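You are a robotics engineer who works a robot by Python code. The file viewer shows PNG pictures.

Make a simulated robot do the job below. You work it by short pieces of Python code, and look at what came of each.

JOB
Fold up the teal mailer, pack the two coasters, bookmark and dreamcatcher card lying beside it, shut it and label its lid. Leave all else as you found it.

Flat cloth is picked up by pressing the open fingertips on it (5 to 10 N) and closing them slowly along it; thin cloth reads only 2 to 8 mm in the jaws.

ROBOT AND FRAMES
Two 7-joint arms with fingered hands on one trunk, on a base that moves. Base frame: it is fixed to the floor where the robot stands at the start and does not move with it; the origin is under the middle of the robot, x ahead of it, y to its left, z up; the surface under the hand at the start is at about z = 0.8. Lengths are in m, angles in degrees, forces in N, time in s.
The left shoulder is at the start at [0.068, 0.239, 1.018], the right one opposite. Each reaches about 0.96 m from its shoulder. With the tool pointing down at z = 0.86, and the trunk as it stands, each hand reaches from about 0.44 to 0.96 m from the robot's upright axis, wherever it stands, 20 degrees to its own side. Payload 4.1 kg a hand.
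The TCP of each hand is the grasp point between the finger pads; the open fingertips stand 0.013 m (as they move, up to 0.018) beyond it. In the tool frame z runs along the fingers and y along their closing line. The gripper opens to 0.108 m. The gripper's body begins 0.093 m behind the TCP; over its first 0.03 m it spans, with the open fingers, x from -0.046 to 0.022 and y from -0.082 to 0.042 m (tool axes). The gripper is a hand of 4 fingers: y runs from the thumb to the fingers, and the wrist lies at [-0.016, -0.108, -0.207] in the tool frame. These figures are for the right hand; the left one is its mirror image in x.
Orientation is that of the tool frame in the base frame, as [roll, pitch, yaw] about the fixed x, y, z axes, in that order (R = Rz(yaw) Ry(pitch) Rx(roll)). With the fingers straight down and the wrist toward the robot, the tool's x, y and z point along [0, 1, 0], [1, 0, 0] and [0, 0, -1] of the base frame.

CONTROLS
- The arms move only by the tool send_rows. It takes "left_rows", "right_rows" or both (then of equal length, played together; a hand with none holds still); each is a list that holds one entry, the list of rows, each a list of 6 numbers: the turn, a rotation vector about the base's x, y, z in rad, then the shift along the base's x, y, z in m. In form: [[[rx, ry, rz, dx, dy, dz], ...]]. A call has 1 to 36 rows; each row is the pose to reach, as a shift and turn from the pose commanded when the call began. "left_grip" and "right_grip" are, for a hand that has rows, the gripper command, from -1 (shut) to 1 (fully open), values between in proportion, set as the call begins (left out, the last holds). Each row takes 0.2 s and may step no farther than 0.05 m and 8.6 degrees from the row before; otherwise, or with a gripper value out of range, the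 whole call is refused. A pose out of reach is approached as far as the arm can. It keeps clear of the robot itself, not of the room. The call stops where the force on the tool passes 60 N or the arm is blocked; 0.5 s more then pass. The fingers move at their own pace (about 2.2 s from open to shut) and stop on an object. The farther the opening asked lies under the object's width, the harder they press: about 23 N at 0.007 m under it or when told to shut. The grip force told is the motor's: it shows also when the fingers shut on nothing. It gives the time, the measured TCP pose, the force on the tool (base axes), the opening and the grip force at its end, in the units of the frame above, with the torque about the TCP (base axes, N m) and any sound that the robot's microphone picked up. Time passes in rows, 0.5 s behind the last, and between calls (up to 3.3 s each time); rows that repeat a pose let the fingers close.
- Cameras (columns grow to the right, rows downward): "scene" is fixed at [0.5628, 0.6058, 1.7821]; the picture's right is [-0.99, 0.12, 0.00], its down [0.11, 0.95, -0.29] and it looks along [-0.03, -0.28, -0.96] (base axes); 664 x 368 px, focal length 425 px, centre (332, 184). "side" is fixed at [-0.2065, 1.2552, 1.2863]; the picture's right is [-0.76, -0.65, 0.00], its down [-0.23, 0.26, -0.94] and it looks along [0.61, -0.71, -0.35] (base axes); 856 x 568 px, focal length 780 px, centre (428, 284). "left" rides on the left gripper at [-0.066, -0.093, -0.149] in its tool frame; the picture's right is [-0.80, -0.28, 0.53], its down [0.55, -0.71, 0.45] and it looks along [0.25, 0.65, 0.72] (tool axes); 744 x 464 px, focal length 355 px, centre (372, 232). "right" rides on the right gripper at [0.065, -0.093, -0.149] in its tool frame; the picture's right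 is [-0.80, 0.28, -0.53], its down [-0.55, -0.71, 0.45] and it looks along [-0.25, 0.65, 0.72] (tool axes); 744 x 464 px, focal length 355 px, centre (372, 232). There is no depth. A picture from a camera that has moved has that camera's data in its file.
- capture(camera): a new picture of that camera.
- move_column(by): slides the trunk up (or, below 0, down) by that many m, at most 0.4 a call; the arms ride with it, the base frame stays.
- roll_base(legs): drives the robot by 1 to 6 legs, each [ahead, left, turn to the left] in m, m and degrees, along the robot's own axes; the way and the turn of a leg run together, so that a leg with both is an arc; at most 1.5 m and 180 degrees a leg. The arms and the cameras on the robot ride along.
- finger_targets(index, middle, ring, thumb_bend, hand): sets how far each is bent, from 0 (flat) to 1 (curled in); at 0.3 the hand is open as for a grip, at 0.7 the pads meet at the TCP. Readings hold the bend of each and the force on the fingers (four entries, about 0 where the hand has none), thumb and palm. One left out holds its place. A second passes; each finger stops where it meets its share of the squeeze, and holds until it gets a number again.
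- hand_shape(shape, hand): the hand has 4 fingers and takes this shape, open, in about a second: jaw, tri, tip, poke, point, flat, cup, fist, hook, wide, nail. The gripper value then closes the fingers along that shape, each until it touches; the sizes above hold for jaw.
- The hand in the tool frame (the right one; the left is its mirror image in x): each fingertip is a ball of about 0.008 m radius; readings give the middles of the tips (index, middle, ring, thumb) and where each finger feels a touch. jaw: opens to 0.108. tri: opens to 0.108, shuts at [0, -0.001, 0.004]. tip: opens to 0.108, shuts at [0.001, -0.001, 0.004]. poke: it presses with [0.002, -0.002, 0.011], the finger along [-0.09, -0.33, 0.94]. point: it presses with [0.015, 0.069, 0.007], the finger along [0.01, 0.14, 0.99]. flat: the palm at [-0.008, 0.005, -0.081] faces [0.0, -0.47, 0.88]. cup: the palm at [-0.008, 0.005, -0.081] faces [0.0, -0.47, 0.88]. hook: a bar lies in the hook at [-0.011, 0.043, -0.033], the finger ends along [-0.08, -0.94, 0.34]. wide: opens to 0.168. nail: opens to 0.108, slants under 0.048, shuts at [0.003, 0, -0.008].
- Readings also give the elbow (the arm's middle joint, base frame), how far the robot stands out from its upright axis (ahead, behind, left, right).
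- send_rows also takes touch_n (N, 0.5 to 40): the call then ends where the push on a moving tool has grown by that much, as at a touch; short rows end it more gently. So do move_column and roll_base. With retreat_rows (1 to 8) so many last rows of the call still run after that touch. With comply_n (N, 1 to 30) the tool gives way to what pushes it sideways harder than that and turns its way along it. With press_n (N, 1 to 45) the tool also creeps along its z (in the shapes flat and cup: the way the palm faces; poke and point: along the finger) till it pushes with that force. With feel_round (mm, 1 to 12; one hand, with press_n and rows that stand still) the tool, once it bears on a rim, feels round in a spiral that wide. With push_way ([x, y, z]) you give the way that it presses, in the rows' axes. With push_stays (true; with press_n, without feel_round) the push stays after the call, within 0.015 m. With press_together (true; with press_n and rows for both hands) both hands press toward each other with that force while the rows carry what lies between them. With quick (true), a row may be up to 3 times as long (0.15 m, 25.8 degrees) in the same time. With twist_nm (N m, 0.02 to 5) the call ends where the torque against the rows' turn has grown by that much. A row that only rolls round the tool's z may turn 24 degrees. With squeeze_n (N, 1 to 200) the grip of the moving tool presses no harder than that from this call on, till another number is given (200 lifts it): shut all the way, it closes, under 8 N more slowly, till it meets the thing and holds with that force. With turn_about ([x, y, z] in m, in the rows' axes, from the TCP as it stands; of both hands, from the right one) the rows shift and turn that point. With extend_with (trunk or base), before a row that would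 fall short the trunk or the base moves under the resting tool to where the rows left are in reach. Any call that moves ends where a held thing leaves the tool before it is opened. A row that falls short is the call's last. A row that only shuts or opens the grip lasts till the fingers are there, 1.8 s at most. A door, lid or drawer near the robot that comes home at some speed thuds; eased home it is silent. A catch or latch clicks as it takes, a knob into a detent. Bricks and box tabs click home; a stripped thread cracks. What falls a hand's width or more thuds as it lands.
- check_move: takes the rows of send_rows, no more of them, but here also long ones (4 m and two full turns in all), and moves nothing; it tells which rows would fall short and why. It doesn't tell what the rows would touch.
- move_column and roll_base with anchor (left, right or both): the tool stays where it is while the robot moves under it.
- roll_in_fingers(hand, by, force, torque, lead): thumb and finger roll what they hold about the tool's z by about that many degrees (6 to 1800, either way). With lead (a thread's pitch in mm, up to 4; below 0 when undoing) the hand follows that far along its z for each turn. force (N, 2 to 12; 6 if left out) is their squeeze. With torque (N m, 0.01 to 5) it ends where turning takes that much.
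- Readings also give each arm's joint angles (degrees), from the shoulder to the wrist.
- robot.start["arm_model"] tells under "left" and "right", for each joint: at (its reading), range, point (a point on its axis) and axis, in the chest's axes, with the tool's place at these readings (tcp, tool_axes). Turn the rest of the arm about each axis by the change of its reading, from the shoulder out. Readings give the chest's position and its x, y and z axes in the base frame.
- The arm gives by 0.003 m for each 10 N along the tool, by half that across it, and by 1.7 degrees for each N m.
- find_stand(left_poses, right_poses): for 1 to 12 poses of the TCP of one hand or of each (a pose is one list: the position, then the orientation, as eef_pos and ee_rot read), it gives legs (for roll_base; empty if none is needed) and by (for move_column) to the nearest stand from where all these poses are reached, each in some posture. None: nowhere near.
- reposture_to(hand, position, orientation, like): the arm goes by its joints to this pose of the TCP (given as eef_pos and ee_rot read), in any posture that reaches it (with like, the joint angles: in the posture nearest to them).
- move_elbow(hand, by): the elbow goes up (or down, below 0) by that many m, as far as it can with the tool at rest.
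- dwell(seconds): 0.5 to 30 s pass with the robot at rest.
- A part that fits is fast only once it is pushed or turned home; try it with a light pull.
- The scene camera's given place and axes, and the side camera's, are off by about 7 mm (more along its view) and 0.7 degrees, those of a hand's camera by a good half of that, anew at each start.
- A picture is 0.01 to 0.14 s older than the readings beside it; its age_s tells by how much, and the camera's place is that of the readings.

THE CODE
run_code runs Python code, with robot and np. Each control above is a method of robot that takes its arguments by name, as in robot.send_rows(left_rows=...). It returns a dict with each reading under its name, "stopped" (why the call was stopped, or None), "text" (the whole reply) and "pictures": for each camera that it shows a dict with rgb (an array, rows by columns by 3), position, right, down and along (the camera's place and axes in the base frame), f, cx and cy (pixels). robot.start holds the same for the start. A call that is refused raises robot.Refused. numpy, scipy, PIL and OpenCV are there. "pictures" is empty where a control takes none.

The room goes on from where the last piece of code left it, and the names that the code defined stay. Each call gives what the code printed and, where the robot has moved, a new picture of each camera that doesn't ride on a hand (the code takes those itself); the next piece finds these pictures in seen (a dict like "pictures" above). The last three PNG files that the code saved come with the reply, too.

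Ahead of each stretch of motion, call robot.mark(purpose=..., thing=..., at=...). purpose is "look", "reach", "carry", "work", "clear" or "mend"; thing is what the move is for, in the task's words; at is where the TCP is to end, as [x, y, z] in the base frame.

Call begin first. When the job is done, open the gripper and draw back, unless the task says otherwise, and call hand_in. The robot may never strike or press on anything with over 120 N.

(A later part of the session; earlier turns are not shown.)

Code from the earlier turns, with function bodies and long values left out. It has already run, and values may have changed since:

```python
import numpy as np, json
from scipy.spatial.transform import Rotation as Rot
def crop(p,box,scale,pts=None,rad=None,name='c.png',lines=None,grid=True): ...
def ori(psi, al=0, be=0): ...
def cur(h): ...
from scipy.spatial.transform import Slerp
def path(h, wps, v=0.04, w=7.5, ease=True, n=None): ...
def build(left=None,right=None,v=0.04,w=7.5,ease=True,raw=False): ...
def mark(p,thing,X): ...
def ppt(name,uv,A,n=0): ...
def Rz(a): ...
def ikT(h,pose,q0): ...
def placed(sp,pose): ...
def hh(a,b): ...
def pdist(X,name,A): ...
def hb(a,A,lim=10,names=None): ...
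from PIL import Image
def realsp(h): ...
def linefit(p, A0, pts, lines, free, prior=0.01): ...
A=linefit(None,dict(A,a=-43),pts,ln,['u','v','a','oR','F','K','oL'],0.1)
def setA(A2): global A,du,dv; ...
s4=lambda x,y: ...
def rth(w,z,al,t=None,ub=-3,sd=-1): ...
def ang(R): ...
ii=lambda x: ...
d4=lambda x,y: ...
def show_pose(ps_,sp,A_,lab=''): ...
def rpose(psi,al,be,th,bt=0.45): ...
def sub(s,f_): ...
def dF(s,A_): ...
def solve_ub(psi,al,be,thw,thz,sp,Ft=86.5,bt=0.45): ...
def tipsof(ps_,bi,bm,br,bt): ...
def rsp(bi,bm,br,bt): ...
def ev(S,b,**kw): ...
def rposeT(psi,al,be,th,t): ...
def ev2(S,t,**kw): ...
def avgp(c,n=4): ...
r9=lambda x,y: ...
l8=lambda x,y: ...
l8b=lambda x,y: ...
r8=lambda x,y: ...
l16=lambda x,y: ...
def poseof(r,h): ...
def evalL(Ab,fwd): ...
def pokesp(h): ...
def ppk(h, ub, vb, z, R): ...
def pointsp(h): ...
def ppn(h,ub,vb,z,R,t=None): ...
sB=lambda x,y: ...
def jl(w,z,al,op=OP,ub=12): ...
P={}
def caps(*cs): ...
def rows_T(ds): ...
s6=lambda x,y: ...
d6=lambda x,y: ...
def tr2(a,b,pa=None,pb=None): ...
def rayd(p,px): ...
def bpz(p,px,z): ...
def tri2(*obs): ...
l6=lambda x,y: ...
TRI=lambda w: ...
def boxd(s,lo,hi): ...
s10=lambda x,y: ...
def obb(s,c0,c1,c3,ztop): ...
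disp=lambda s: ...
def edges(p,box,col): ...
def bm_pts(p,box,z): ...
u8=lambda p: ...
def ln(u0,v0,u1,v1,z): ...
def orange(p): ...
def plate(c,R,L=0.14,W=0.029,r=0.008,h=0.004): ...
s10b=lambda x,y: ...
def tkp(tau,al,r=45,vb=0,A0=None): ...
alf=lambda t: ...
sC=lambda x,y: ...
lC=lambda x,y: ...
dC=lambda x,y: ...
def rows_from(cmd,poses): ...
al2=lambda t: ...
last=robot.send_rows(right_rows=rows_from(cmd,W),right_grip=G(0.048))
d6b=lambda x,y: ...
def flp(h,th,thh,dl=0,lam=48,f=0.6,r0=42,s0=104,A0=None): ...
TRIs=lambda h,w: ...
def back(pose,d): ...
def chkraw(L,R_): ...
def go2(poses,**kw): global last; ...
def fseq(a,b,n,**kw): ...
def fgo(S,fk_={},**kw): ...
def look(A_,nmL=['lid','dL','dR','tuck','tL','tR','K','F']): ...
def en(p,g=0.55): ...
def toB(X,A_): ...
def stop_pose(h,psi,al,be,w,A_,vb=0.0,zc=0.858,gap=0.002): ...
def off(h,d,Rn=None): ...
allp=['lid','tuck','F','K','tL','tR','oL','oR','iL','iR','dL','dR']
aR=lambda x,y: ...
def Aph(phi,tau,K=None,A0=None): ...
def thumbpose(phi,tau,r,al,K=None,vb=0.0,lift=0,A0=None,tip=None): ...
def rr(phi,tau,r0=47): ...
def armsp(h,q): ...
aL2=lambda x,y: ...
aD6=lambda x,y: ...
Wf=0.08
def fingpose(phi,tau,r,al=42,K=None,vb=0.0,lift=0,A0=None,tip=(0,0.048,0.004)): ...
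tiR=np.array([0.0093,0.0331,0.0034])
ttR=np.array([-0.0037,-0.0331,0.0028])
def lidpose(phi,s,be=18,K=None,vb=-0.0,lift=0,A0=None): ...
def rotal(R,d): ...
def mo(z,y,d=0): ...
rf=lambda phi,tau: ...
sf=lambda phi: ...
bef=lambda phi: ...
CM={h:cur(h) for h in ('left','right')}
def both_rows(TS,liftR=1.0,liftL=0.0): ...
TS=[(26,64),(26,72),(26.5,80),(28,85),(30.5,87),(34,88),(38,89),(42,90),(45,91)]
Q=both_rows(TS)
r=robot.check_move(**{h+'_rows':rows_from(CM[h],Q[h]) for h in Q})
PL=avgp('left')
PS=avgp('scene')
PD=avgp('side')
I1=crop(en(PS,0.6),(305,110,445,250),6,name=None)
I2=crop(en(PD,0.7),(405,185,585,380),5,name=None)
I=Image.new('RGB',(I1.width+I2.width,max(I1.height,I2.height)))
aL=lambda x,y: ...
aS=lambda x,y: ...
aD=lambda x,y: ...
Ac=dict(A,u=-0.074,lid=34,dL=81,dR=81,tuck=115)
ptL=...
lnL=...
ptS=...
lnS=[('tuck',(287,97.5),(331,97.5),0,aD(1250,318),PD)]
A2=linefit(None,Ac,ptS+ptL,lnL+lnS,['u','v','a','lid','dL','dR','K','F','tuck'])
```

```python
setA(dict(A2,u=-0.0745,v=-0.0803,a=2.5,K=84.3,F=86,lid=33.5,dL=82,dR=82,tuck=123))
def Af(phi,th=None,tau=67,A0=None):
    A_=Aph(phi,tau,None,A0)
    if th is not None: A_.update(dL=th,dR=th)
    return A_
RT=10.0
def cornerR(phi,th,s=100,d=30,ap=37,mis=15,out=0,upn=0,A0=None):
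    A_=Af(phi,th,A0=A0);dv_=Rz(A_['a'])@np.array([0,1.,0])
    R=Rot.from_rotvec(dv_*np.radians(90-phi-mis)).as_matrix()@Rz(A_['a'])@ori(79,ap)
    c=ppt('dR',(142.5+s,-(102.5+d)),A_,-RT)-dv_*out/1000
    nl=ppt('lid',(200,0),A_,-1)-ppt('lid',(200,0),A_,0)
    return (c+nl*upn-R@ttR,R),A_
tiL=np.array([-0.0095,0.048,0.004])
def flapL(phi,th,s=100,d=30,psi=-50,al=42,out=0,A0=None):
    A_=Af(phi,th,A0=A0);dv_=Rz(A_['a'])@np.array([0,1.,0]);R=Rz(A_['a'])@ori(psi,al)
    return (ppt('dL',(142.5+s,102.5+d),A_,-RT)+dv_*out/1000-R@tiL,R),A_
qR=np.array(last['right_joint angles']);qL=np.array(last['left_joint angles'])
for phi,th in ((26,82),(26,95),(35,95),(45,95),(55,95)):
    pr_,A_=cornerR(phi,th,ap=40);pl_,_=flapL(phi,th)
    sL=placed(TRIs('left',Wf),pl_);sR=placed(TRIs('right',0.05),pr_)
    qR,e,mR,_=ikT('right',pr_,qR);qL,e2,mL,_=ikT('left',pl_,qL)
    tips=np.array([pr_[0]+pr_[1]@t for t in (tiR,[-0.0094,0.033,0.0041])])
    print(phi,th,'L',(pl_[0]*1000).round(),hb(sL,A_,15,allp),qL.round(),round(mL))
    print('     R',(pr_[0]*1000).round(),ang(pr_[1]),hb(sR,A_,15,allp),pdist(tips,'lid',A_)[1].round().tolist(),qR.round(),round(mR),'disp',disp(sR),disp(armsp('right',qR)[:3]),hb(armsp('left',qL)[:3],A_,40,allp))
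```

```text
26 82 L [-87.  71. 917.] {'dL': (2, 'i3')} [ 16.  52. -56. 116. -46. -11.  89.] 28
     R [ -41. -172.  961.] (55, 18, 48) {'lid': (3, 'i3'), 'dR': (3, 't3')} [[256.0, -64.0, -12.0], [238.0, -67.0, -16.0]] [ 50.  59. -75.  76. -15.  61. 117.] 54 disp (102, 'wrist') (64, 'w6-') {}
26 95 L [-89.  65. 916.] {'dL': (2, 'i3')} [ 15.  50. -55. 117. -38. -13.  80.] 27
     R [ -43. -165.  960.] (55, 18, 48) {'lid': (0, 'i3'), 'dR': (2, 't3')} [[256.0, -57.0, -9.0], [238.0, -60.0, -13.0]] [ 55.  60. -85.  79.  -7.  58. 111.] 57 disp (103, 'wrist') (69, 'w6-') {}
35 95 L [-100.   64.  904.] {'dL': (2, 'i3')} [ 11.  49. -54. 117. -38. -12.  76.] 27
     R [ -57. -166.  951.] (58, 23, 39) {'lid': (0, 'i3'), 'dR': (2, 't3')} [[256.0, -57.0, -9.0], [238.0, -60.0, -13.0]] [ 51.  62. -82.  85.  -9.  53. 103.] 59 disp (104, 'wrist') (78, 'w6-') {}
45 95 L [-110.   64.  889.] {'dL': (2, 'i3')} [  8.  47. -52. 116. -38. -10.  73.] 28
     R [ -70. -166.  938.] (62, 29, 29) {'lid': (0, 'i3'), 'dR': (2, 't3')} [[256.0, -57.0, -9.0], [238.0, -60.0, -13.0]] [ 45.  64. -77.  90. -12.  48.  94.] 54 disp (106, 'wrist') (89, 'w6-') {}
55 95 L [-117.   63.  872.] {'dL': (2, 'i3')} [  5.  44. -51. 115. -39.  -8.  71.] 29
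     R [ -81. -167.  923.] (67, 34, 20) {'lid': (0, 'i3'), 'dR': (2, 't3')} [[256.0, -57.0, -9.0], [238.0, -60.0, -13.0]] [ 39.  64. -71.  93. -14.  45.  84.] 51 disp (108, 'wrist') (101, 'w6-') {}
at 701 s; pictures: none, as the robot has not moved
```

```python
pl,Rl=cur('left');pr,Rr=cur('right')
nl=ppt('lid',(200,0),A,-1000)-ppt('lid',(200,0),A,0)
eR,_=cornerR(26,81,ap=44,out=7,upn=2);eL,_=flapL(26,81,out=7)
sll=Slerp([0,1],Rot.from_matrix([Rl,eL[1]]));slr=Slerp([0,1],Rot.from_matrix([Rr,eR[1]]))
def byTip(Xt,R,t): return (np.array(Xt)-R@t,R)
i0=pl+Rl@tiL;iE=eL[0]+eL[1]@tiL
print(i0,iE)
WL=[byTip(i0+[-0.014,0,0.014],Rl,tiL),byTip(i0+[-0.033,0.008,0.033],sll(0.05).as_matrix(),tiL),byTip(i0+[-0.052,0.05,0.036],sll(0.3).as_matrix(),tiL),byTip([-0.135,0.04,0.968],sll(0.7).as_matrix(),tiL),byTip(iE+[-0.018,0.012,0.004],sll(0.95).as_matrix(),tiL),eL]
t0=pr+Rr@ttR;tE=eR[0]+eR[1]@ttR
print(t0,tE)
WR=[byTip(t0+nl*0.010+[0,-0.008,0.004],slr(0.03).as_matrix(),ttR),byTip(t0+nl*0.014+[-0.004,-0.06,0.012],slr(0.3).as_matrix(),ttR),byTip([tE[0]+0.028,tE[1]-0.006,tE[2]+0.012],slr(0.72).as_matrix(),ttR),eR]
N=max(len(path('left',WL,0.022,7)),len(path('right',WR,0.022,7)))
pL=path('left',WL,0.022,7,True,N);pR=path('right',WR,0.022,7,True,N)
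qR=np.array(last['right_joint angles']);qL=np.array(last['left_joint angles'])
for a_,b_ in zip(pL,pR):
    sL=placed(TRIs('left',Wf),a_);sR=placed(TRIs('right',0.05),b_)
    qR,e,mR,_=ikT('right',b_,qR);qL,e2,mL,_=ikT('left',a_,qL)
    print((a_[0]*1000).round(),hb(sL,Af(26,81),14,allp),'|',(b_[0]*1000).round(),hb(sR,Af(24,80),14,allp),hh(sL,sR)[0],disp(armsp('right',qR)[:3])[0])
print(robot.check_move(**build(WL,WR,0.022,7))['text'][:80])
```

```text
[-0.09571338 -0.09241012  0.94936261] [-0.06818257  0.04416394  0.94673725]
[-0.01976982 -0.10933578  0.94539136] [-0.05556298 -0.20366131  0.94761399]
[-143.  -85.  928.] {'tuck': (-2, 'm2')} | [-13. -79. 953.] {'lid': (4, 'i3')} 77 258
[-157.  -83.  944.] {'tuck': (-2, 'm2')} | [ -8. -88. 959.] {'lid': (11, 'i3')} 94 248
[-169.  -73.  954.] {'tuck': (5, 'm3')} | [  -7. -100.  964.] {'lid': (13, 't3')} 107 233
[-178.  -55.  955.] {'tuck': (12, 'm3')} | [  -6. -114.  968.] {'lid': (14, 't3')} 118 217
[-183.  -32.  956.] {} | [  -5. -128.  971.] {'lid': (14, 't3')} 132 201
[-183.  -11.  955.] {} | [  -5. -140.  972.] {'lid': (12, 't3'), 'dR': (13, 't3')} 146 184
[-180.   12.  953.] {} | [  -6. -152.  973.] {'lid': (9, 't3'), 'dR': (9, 't3')} 163 166
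[-176.   35.  949.] {} | [  -8. -164.  973.] {'lid': (12, 't3'), 'dR': (12, 't3')} 183 148
[-170.   54.  944.] {} | [ -10. -174.  973.] {} 201 132
[-162.   68.  939.] {} | [ -12. -181.  973.] {} 213 118
[-149.   78.  933.] {} | [ -15. -182.  973.] {} 216 104
[-128.   87.  927.] {} | [ -20. -182.  972.] {} 213 90
[-107.   90.  922.] {} | [ -28. -182.  968.] {'lid': (13, 'i3')} 207 77
[-93.  84. 919.] {'dL': (14, 'i3')} | [ -34. -181.  965.] {'lid': (7, 'i3'), 'dR': (11, 't3')} 196 68
[-87.  79. 918.] {'dL': (9, 'i3')} | [ -37. -181.  964.] {'lid': (4, 'i3'), 'dR': (9, 't3')} 189 65
every row is in reach
left fingertips at the last pose, as now bent (base frame)
at 701 s; pictures: scene, side
```

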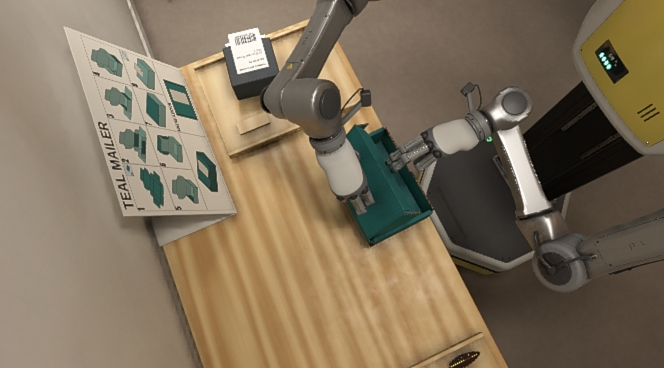

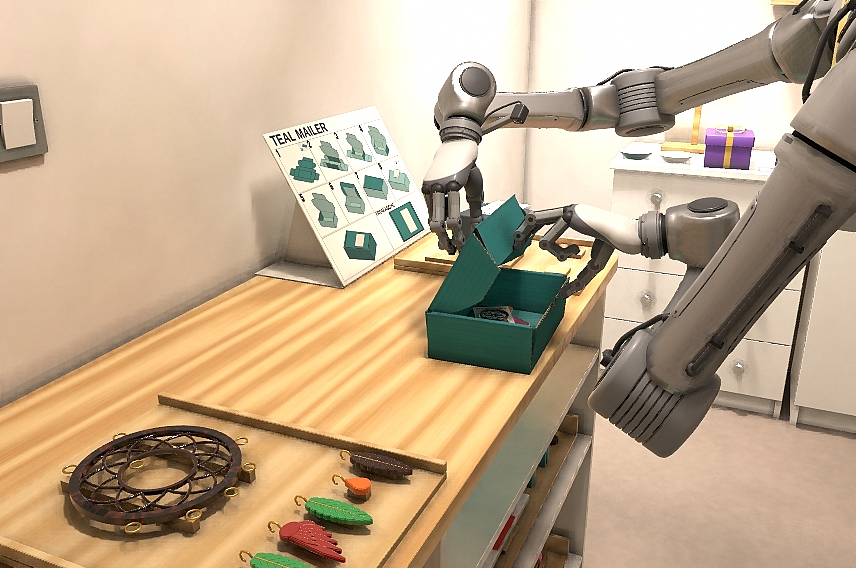

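```python
mark('mend','dust flaps of the teal mailer',eR[0])
go2({'left':pL,'right':pR})
look(Af(25,81))
print(last['left_fingertips'],last['right_fingertips'])
```

```text
t 704.9 stopped: None
  left T [-86.2  79.4 917.9] rot [138.2, 0.0, 59.6] F [-0.2  0.1 -0.3] w 0.0793 ff [0.0, 0.1, 0.0, 0.0, 0.1, 0.1] q [30.5, 60.7, -71.0, 114.5, -69.8, -19.4, 124.4]
  right T [ -36.9 -181.5  964.5] rot [148.2, -48.0, -177.1] F [ 0.4 -0.1  0. ] w 0.0509 ff [0.1, 0.1, 0.1, 0.0, 0.0, 0.0] q [30.9, 45.1, -33.2, 70.4, -47.7, 74.7, 135.0]
    left dev [0.9 0.5 0.3] torque [-0.02  0.02  0.01] gf 0.0 bend [0.4, 0.4, 0.95, 0.41]
    right dev [ 0.4 -0.8  0.9] torque [ 0.03 -0.02 -0.05] gf 0.0 bend [0.52, 0.51, 0.95, 0.52]
[[-0.0098, 0.0482, 0.0038], [0.0098, 0.0479, 0.004], [0.0272, -0.0073, -0.06], [0.0049, -0.0475, 0.0026]] [[0.0093, 0.0331, 0.0034], [-0.0094, 0.033, 0.0041], [-0.0273, -0.0083, -0.0595], [-0.0027, -0.0331, 0.0035]]
at 705 s; pictures: scene, side, a.png, b.png, c.png
```

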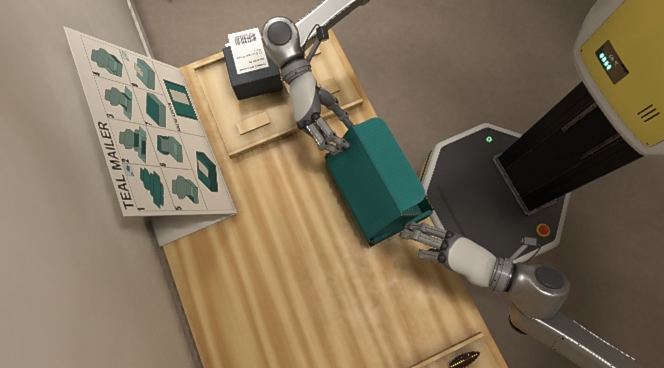

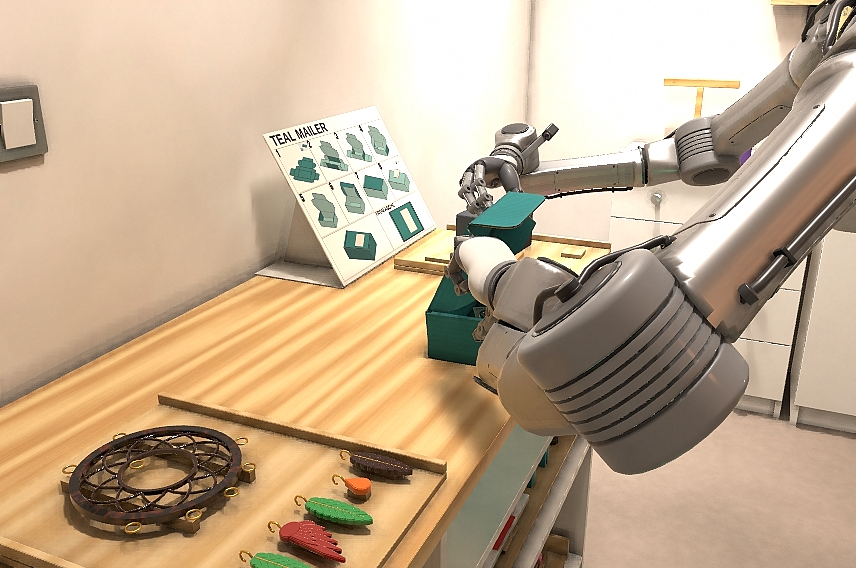

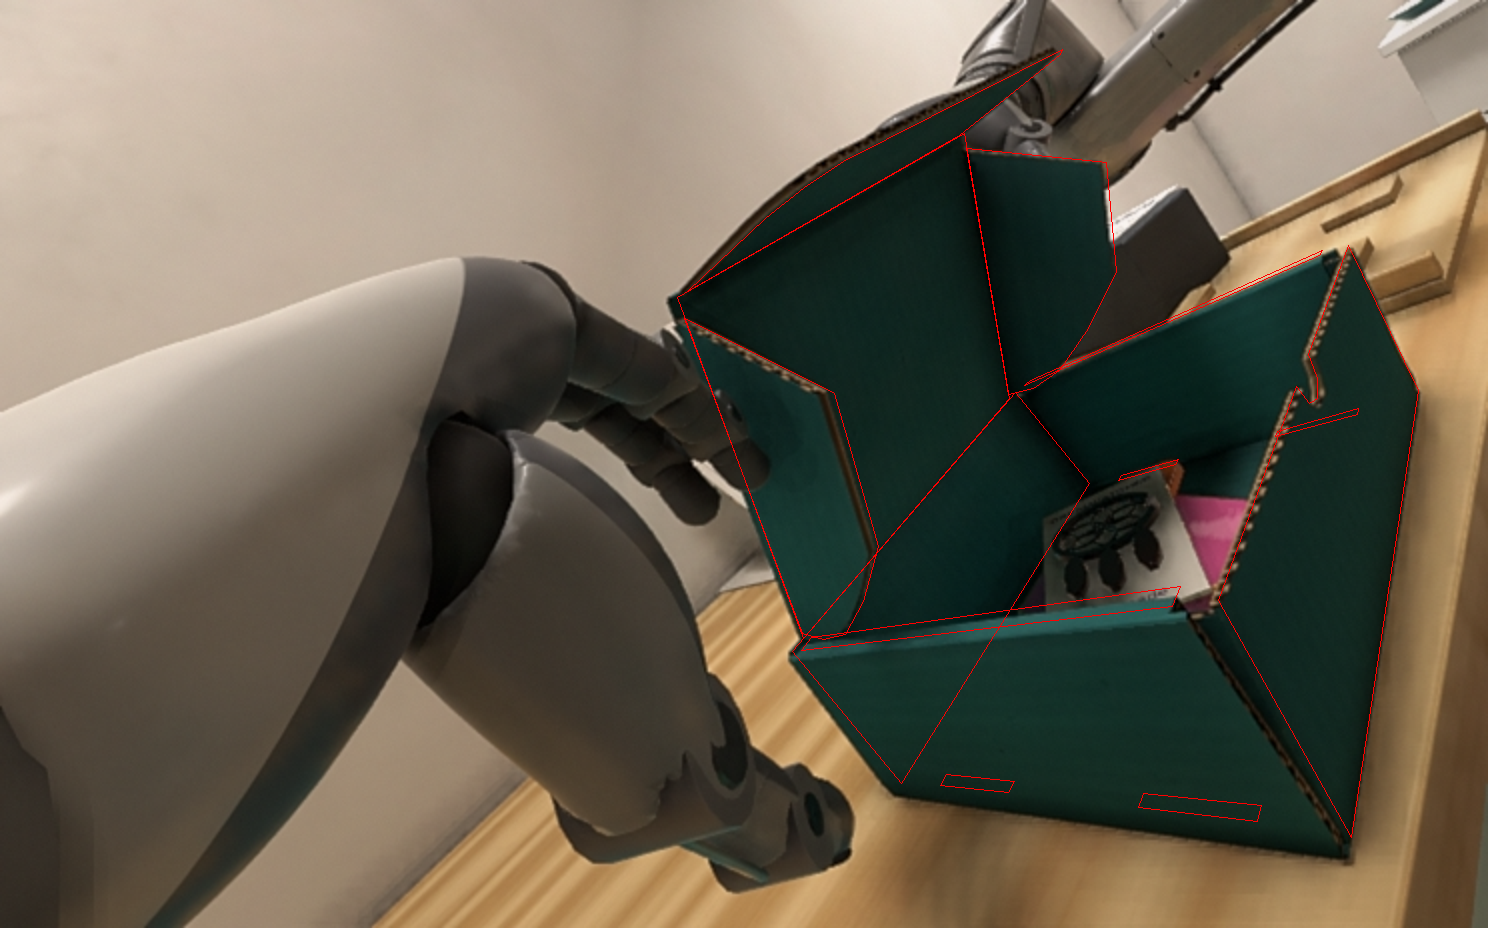

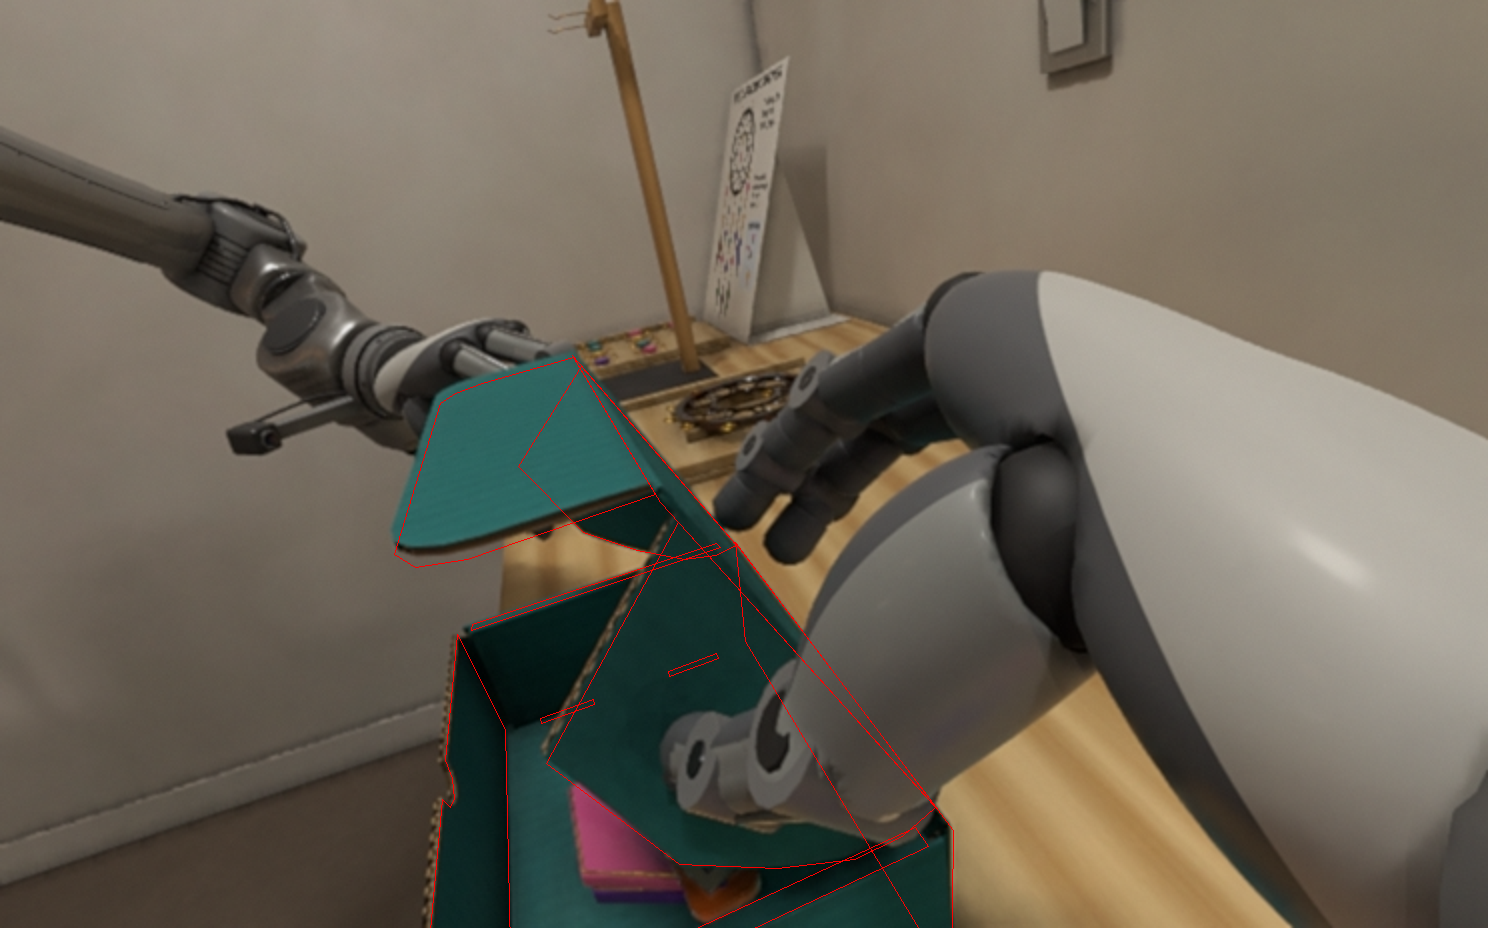

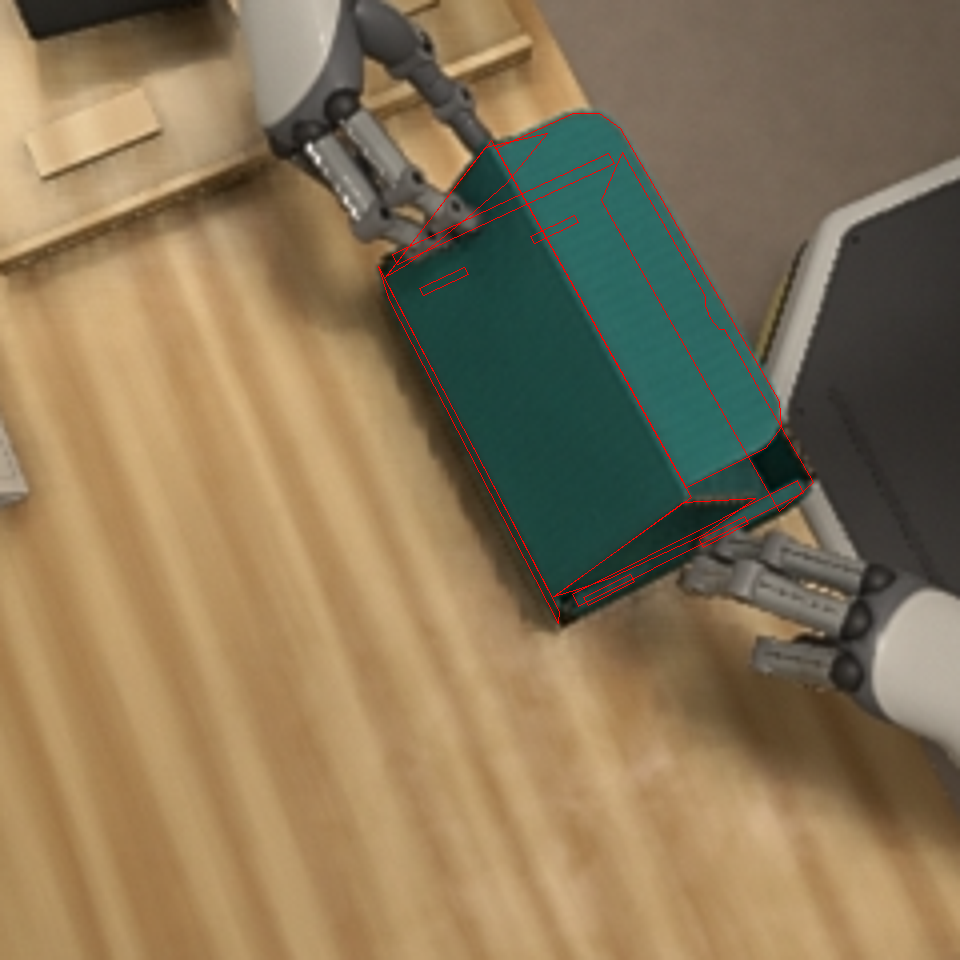

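```python
ttR=np.array([-0.0027,-0.0331,0.0035])
SQ=[(25.3,81,3.5),(25.3,81,0),(25.3,86,0),(25.5,91,0),(26,95,0),(26.5,97,0)]
Q={'left':[flapL(phi,th,out=o)[0] for phi,th,o in SQ],'right':[cornerR(phi,th,ap=44,out=o)[0] for phi,th,o in SQ]}
mark('work','dust flaps of the teal mailer',Q['right'][-1][0])
go2(Q)
look(Af(26.5,97))
print(last['left_fingertips'],last['right_fingertips'])
```

```text
t 706.6 stopped: None
  left T [-88.6  64.5 916.4] rot [138.1, 0.1, 59.5] F [0.3 2.4 0.1] w 0.0797 ff [2.4, 0.0, 0.1, 0.0, 0.1, 0.0] q [31.8, 58.8, -73.7, 114.9, -66.0, -22.1, 119.9]
     touch T [[-67.3, 22.0, 941.6], None, None, None]
  right T [ -40.9 -168.7  960.7] rot [147.9, -47.6, -176.9] F [ 0.6 -1.8  0. ] w 0.0515 ff [0.0, 0.1, 0.0, 0.1, 2.0, 0.1] q [30.5, 44.4, -33.6, 72.1, -48.4, 73.1, 135.3]
     touch T [None, None, None, [-59.7, -185.2, 944.8]]
    left dev [1.1 1.1 0.7] torque [-0.09  0.03  0.05] gf 0.1 bend [0.4, 0.4, 0.95, 0.41]
    right dev [ 1.4 -2.5  0. ] torque [ 0.01 -0.03  0.08] gf 0.0 bend [0.52, 0.51, 0.95, 0.49]
[[-0.0094, 0.0473, 0.0041], [0.0098, 0.0479, 0.004], [0.0272, -0.0073, -0.06], [0.0049, -0.0475, 0.0026]] [[0.0093, 0.0331, 0.0034], [-0.0094, 0.033, 0.0041], [-0.0273, -0.0083, -0.0595], [-0.0027, -0.0331, 0.0035]]
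at 707 s; pictures: scene, side, a.png, b.png, c.png
```

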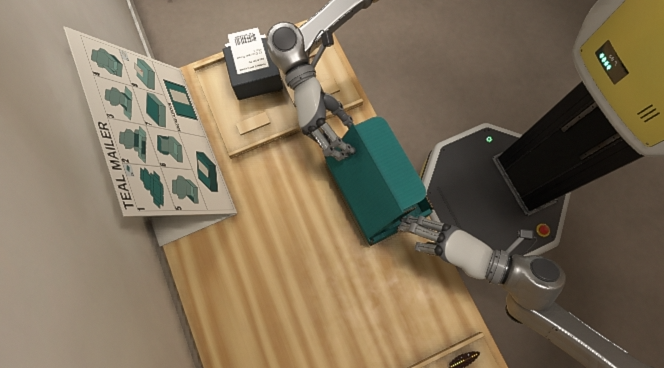

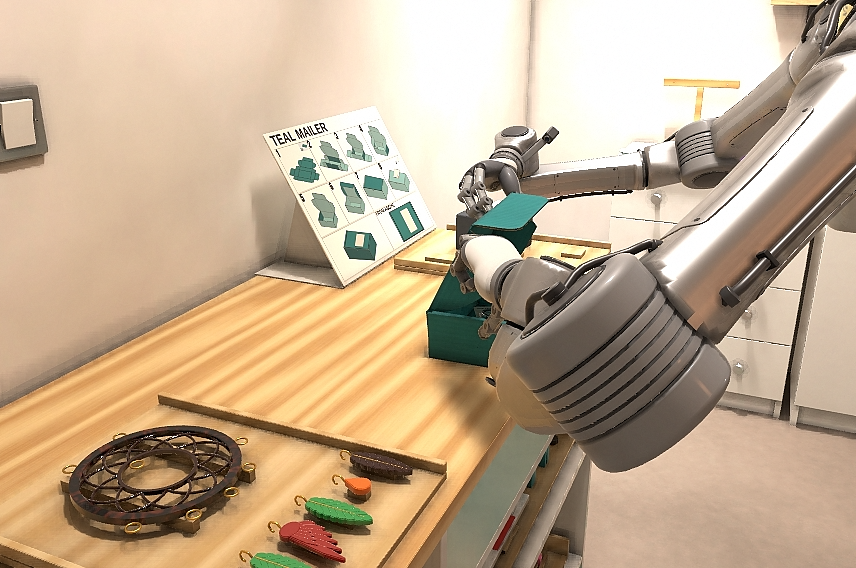

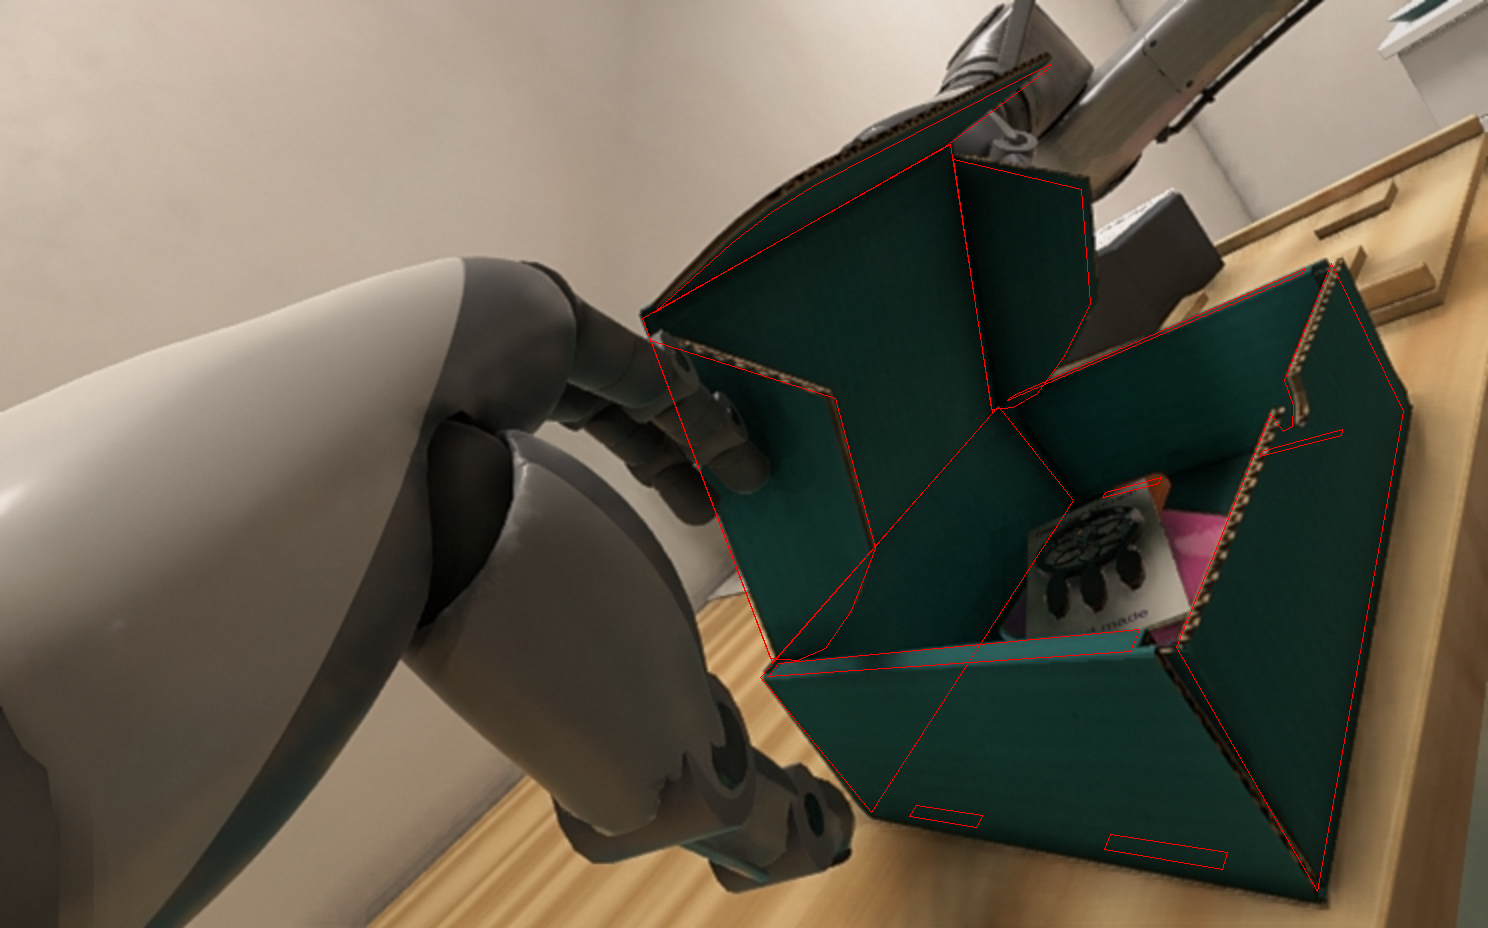

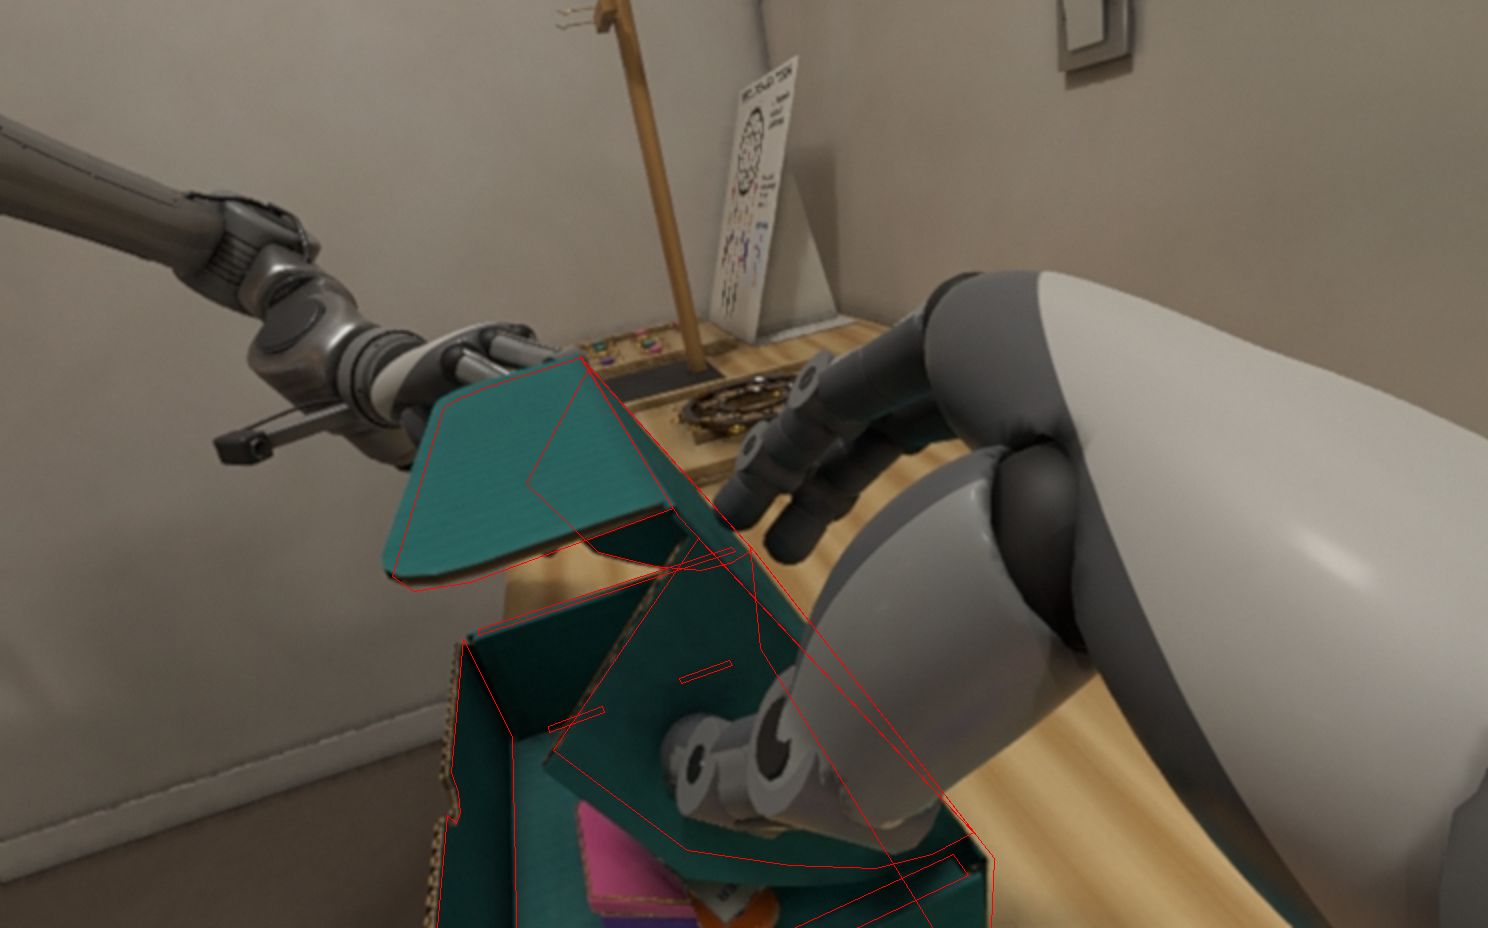

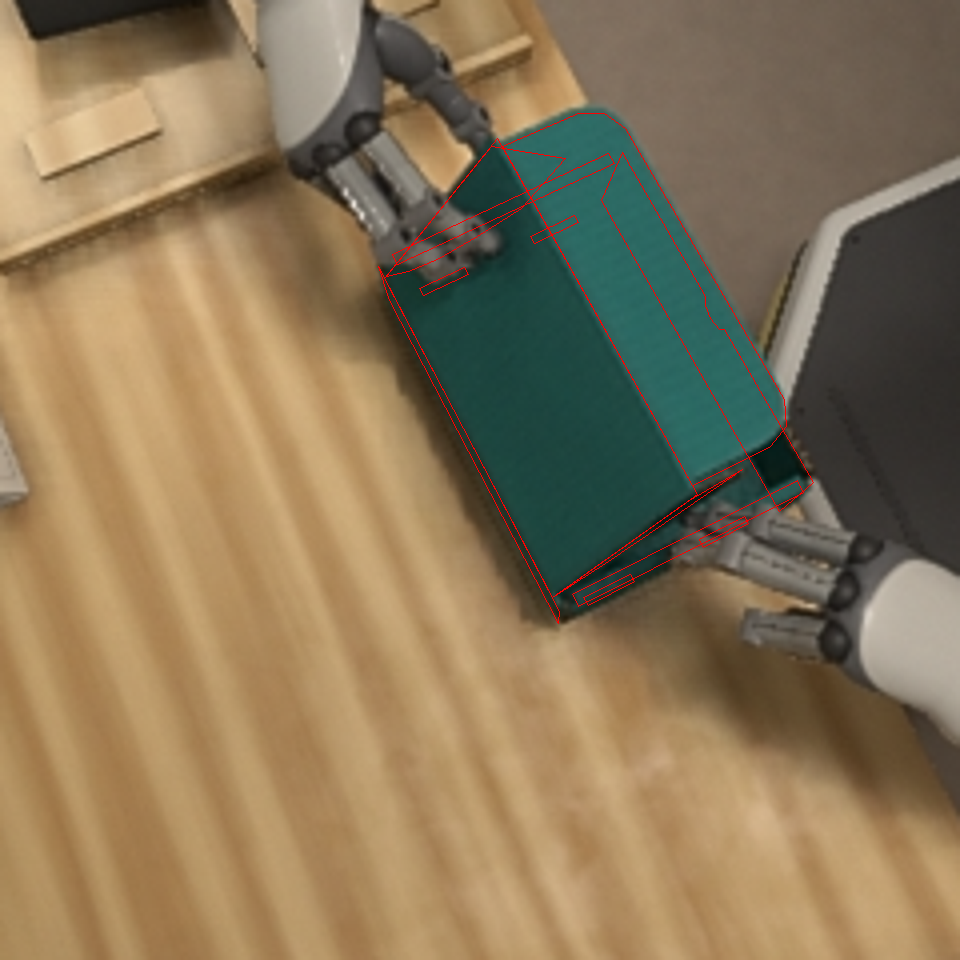

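```python
PL=P['left'];PR=P['right'];hh2=lambda x,y:np.array([x/2,y/2])
Ac=Af(26.5,95)
ptL=[('dR',(259,-162),0,hh2(1090,178),PL),('dR',(208,-162),0,hh2(1098,292),PL),('dL',(259,162),0,hh2(830,395),PL),('dL',(208,162),0,hh2(873,550),PL),('lid',(287,102.5),0,hh2(642,312),PL),('dR',(280,-102.5),0,hh2(955,155),PL),('F',(-142.5,-110.5),0,hh2(1340,260),PL),('F',(-142.5,110.5),0,hh2(1183,645),PL),('base',(-74,113),0,hh2(1325,905),PL),('base',(74,113),0,hh2(870,818),PL),('K',(142.5,110.5),0,hh2(763,677),PL)]
ptR=[('dR',(259,-162),0,hh2(546,762),PR),('dR',(208,-162),0,hh2(680,868),PR),('dR',(280,-102.5),0,hh2(688,537),PR),('lid',(287,102.5),0,hh2(583,355),PR),('F',(-142.5,110.5),0,hh2(460,643),PR),('K',(142.5,-110.5),0,hh2(987,858),PR),('dL',(208,162),0,hh2(597,552),PR)]
linefit(None,Ac,ptL,[],['u','v','a','z','lid','dL','dR','K','F'])
linefit(None,Ac,ptR,[],['u','v','z','lid','dL','dR'])
A2=linefit(None,Ac,ptL+ptR,[],['u','v','a','lid','dL','dR','K','F'])
for h,k in (('left','dL'),('right','dR'),('right','lid')):
    s=realsp(h);dd,q=pdist(s[0],k,A2);dd=(dd-s[1])*1000
    print(h,[(l,round(float(d),1),q_.round().tolist()) for l,d,q_ in zip(s[2],dd,q) if d<7])
```

```text
{'u': np.float64(-77.0), 'v': np.float64(-79.9), 'a': np.float64(2.3), 'z': np.float64(0.7), 'lid': np.float64(30.5), 'dL': np.float64(94.0), 'dR': np.float64(92.3), 'K': np.float64(85.3), 'F': np.float64(86.1)} res [-0.1  0.2  0.8  0.4  0.   0.3 -0.1 -0.3 -0.6  0.2 -0.  -0.7 -0.7 -0.3
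  0.3  0.7  0.  -0.3  0.2  0.   0.1 -0.7]
{'u': np.float64(-76.7), 'v': np.float64(-79.5), 'z': np.float64(0.0), 'lid': np.float64(31.8), 'dL': np.float64(99.6), 'dR': np.float64(92.3)} res [-0.3  0.9  1.1 -1.3  1.5 -0.2 -3.1  0.2 -0.3 -1.6 -0.5  0.3 -1.   0.7]
{'u': np.float64(-76.7), 'v': np.float64(-80.5), 'a': np.float64(2.2), 'lid': np.float64(31.2), 'dL': np.float64(95.0), 'dR': np.float64(92.3), 'K': np.float64(84.5), 'F': np.float64(86.1)} res [-0.7  1.4  0.3  1.2  0.3  0.8  0.1 -0.7 -0.3  1.9 -0.3  0.6 -0.2  0.3
  0.4  1.4 -0.2 -0.3  0.8 -0.1  0.3 -0.5 -1.4  1.   0.1 -0.2  1.9 -0.1
 -1.8 -0.4  0.2 -1.5 -0.4  3.  -1.6 -1.1]
left [('i2', 6.7, [258.0, 129.0, -17.0]), ('i3', 6.7, [258.0, 129.0, -17.0]), ('i3', 4.4, [249.0, 130.0, -13.0]), ('i3', 2.2, [241.0, 131.0, -10.0])]
right [('t3', 1.4, [240.0, -131.0, -10.0])]
right [('i3', 6.7, [255.0, -62.0, -15.0])]
at 707 s; pictures: none, as the robot has not moved
```

```python
setA(dict(A2,u=-0.0763,v=-0.0803,a=2.3,K=84.7,tuck=67))
SQ=[(27,98.5,43.5,0.3),(29.5,99,43,0.7),(33,99,42.5,1),(37,99,42,1),(40.5,99,41.5,1),(42.5,99,41.5,1)]
Q={'left':[flapL(phi,th,s=99,d=29.5)[0] for phi,th,ap,o in SQ],'right':[cornerR(phi,th,s=99,d=29.5,ap=ap,out=-o)[0] for phi,th,ap,o in SQ]}
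print([(h,(CM[h][0]*1000).round(1),(Q[h][0][0]*1000).round(1)) for h in Q])
mark('work','lid of the teal mailer',Q['right'][-1][0])
go2(Q)
look(Af(42,95))
```

```text
[('left', array([-89.7,  63.4, 915.7]), array([-91.4,  62.7, 914.4])), ('right', array([ -42.2, -166.2,  960.7]), array([ -45. , -165.1,  959.4]))]
t 708.2 stopped: None
  left T [-109.3   61.5  893.2] rot [138.0, 0.2, 59.4] F [-1.5  2.6  0.6] w 0.08 ff [2.3, 0.0, 0.0, 0.0, 0.0, 0.0] q [28.0, 57.4, -73.0, 113.5, -72.6, -21.8, 123.2]
     touch T [[-87.6, 17.9, 919.2], None, None, None]
  right T [ -66.6 -164.8  942.5] rot [145.5, -31.6, -174.2] F [ 0.6 -2.2  0.2] w 0.0506 ff [0.2, 0.0, 0.0, 0.0, 1.7, 0.0] q [23.8, 45.1, -29.0, 81.0, -54.1, 68.3, 123.6]
     touch T [None, None, None, [-79.9, -181.1, 923.8]]
    left dev [-0.8 -0.2  0.9] torque [-0.09 -0.03  0.  ] gf 0.0 bend [0.4, 0.4, 0.95, 0.41]
    right dev [ 0.9 -0.6  1.2] torque [-0.01  0.01  0.02] gf 0.1 bend [0.51, 0.51, 0.95, 0.51]
at 708 s; pictures: scene, side, a.png, b.png, c.png
```

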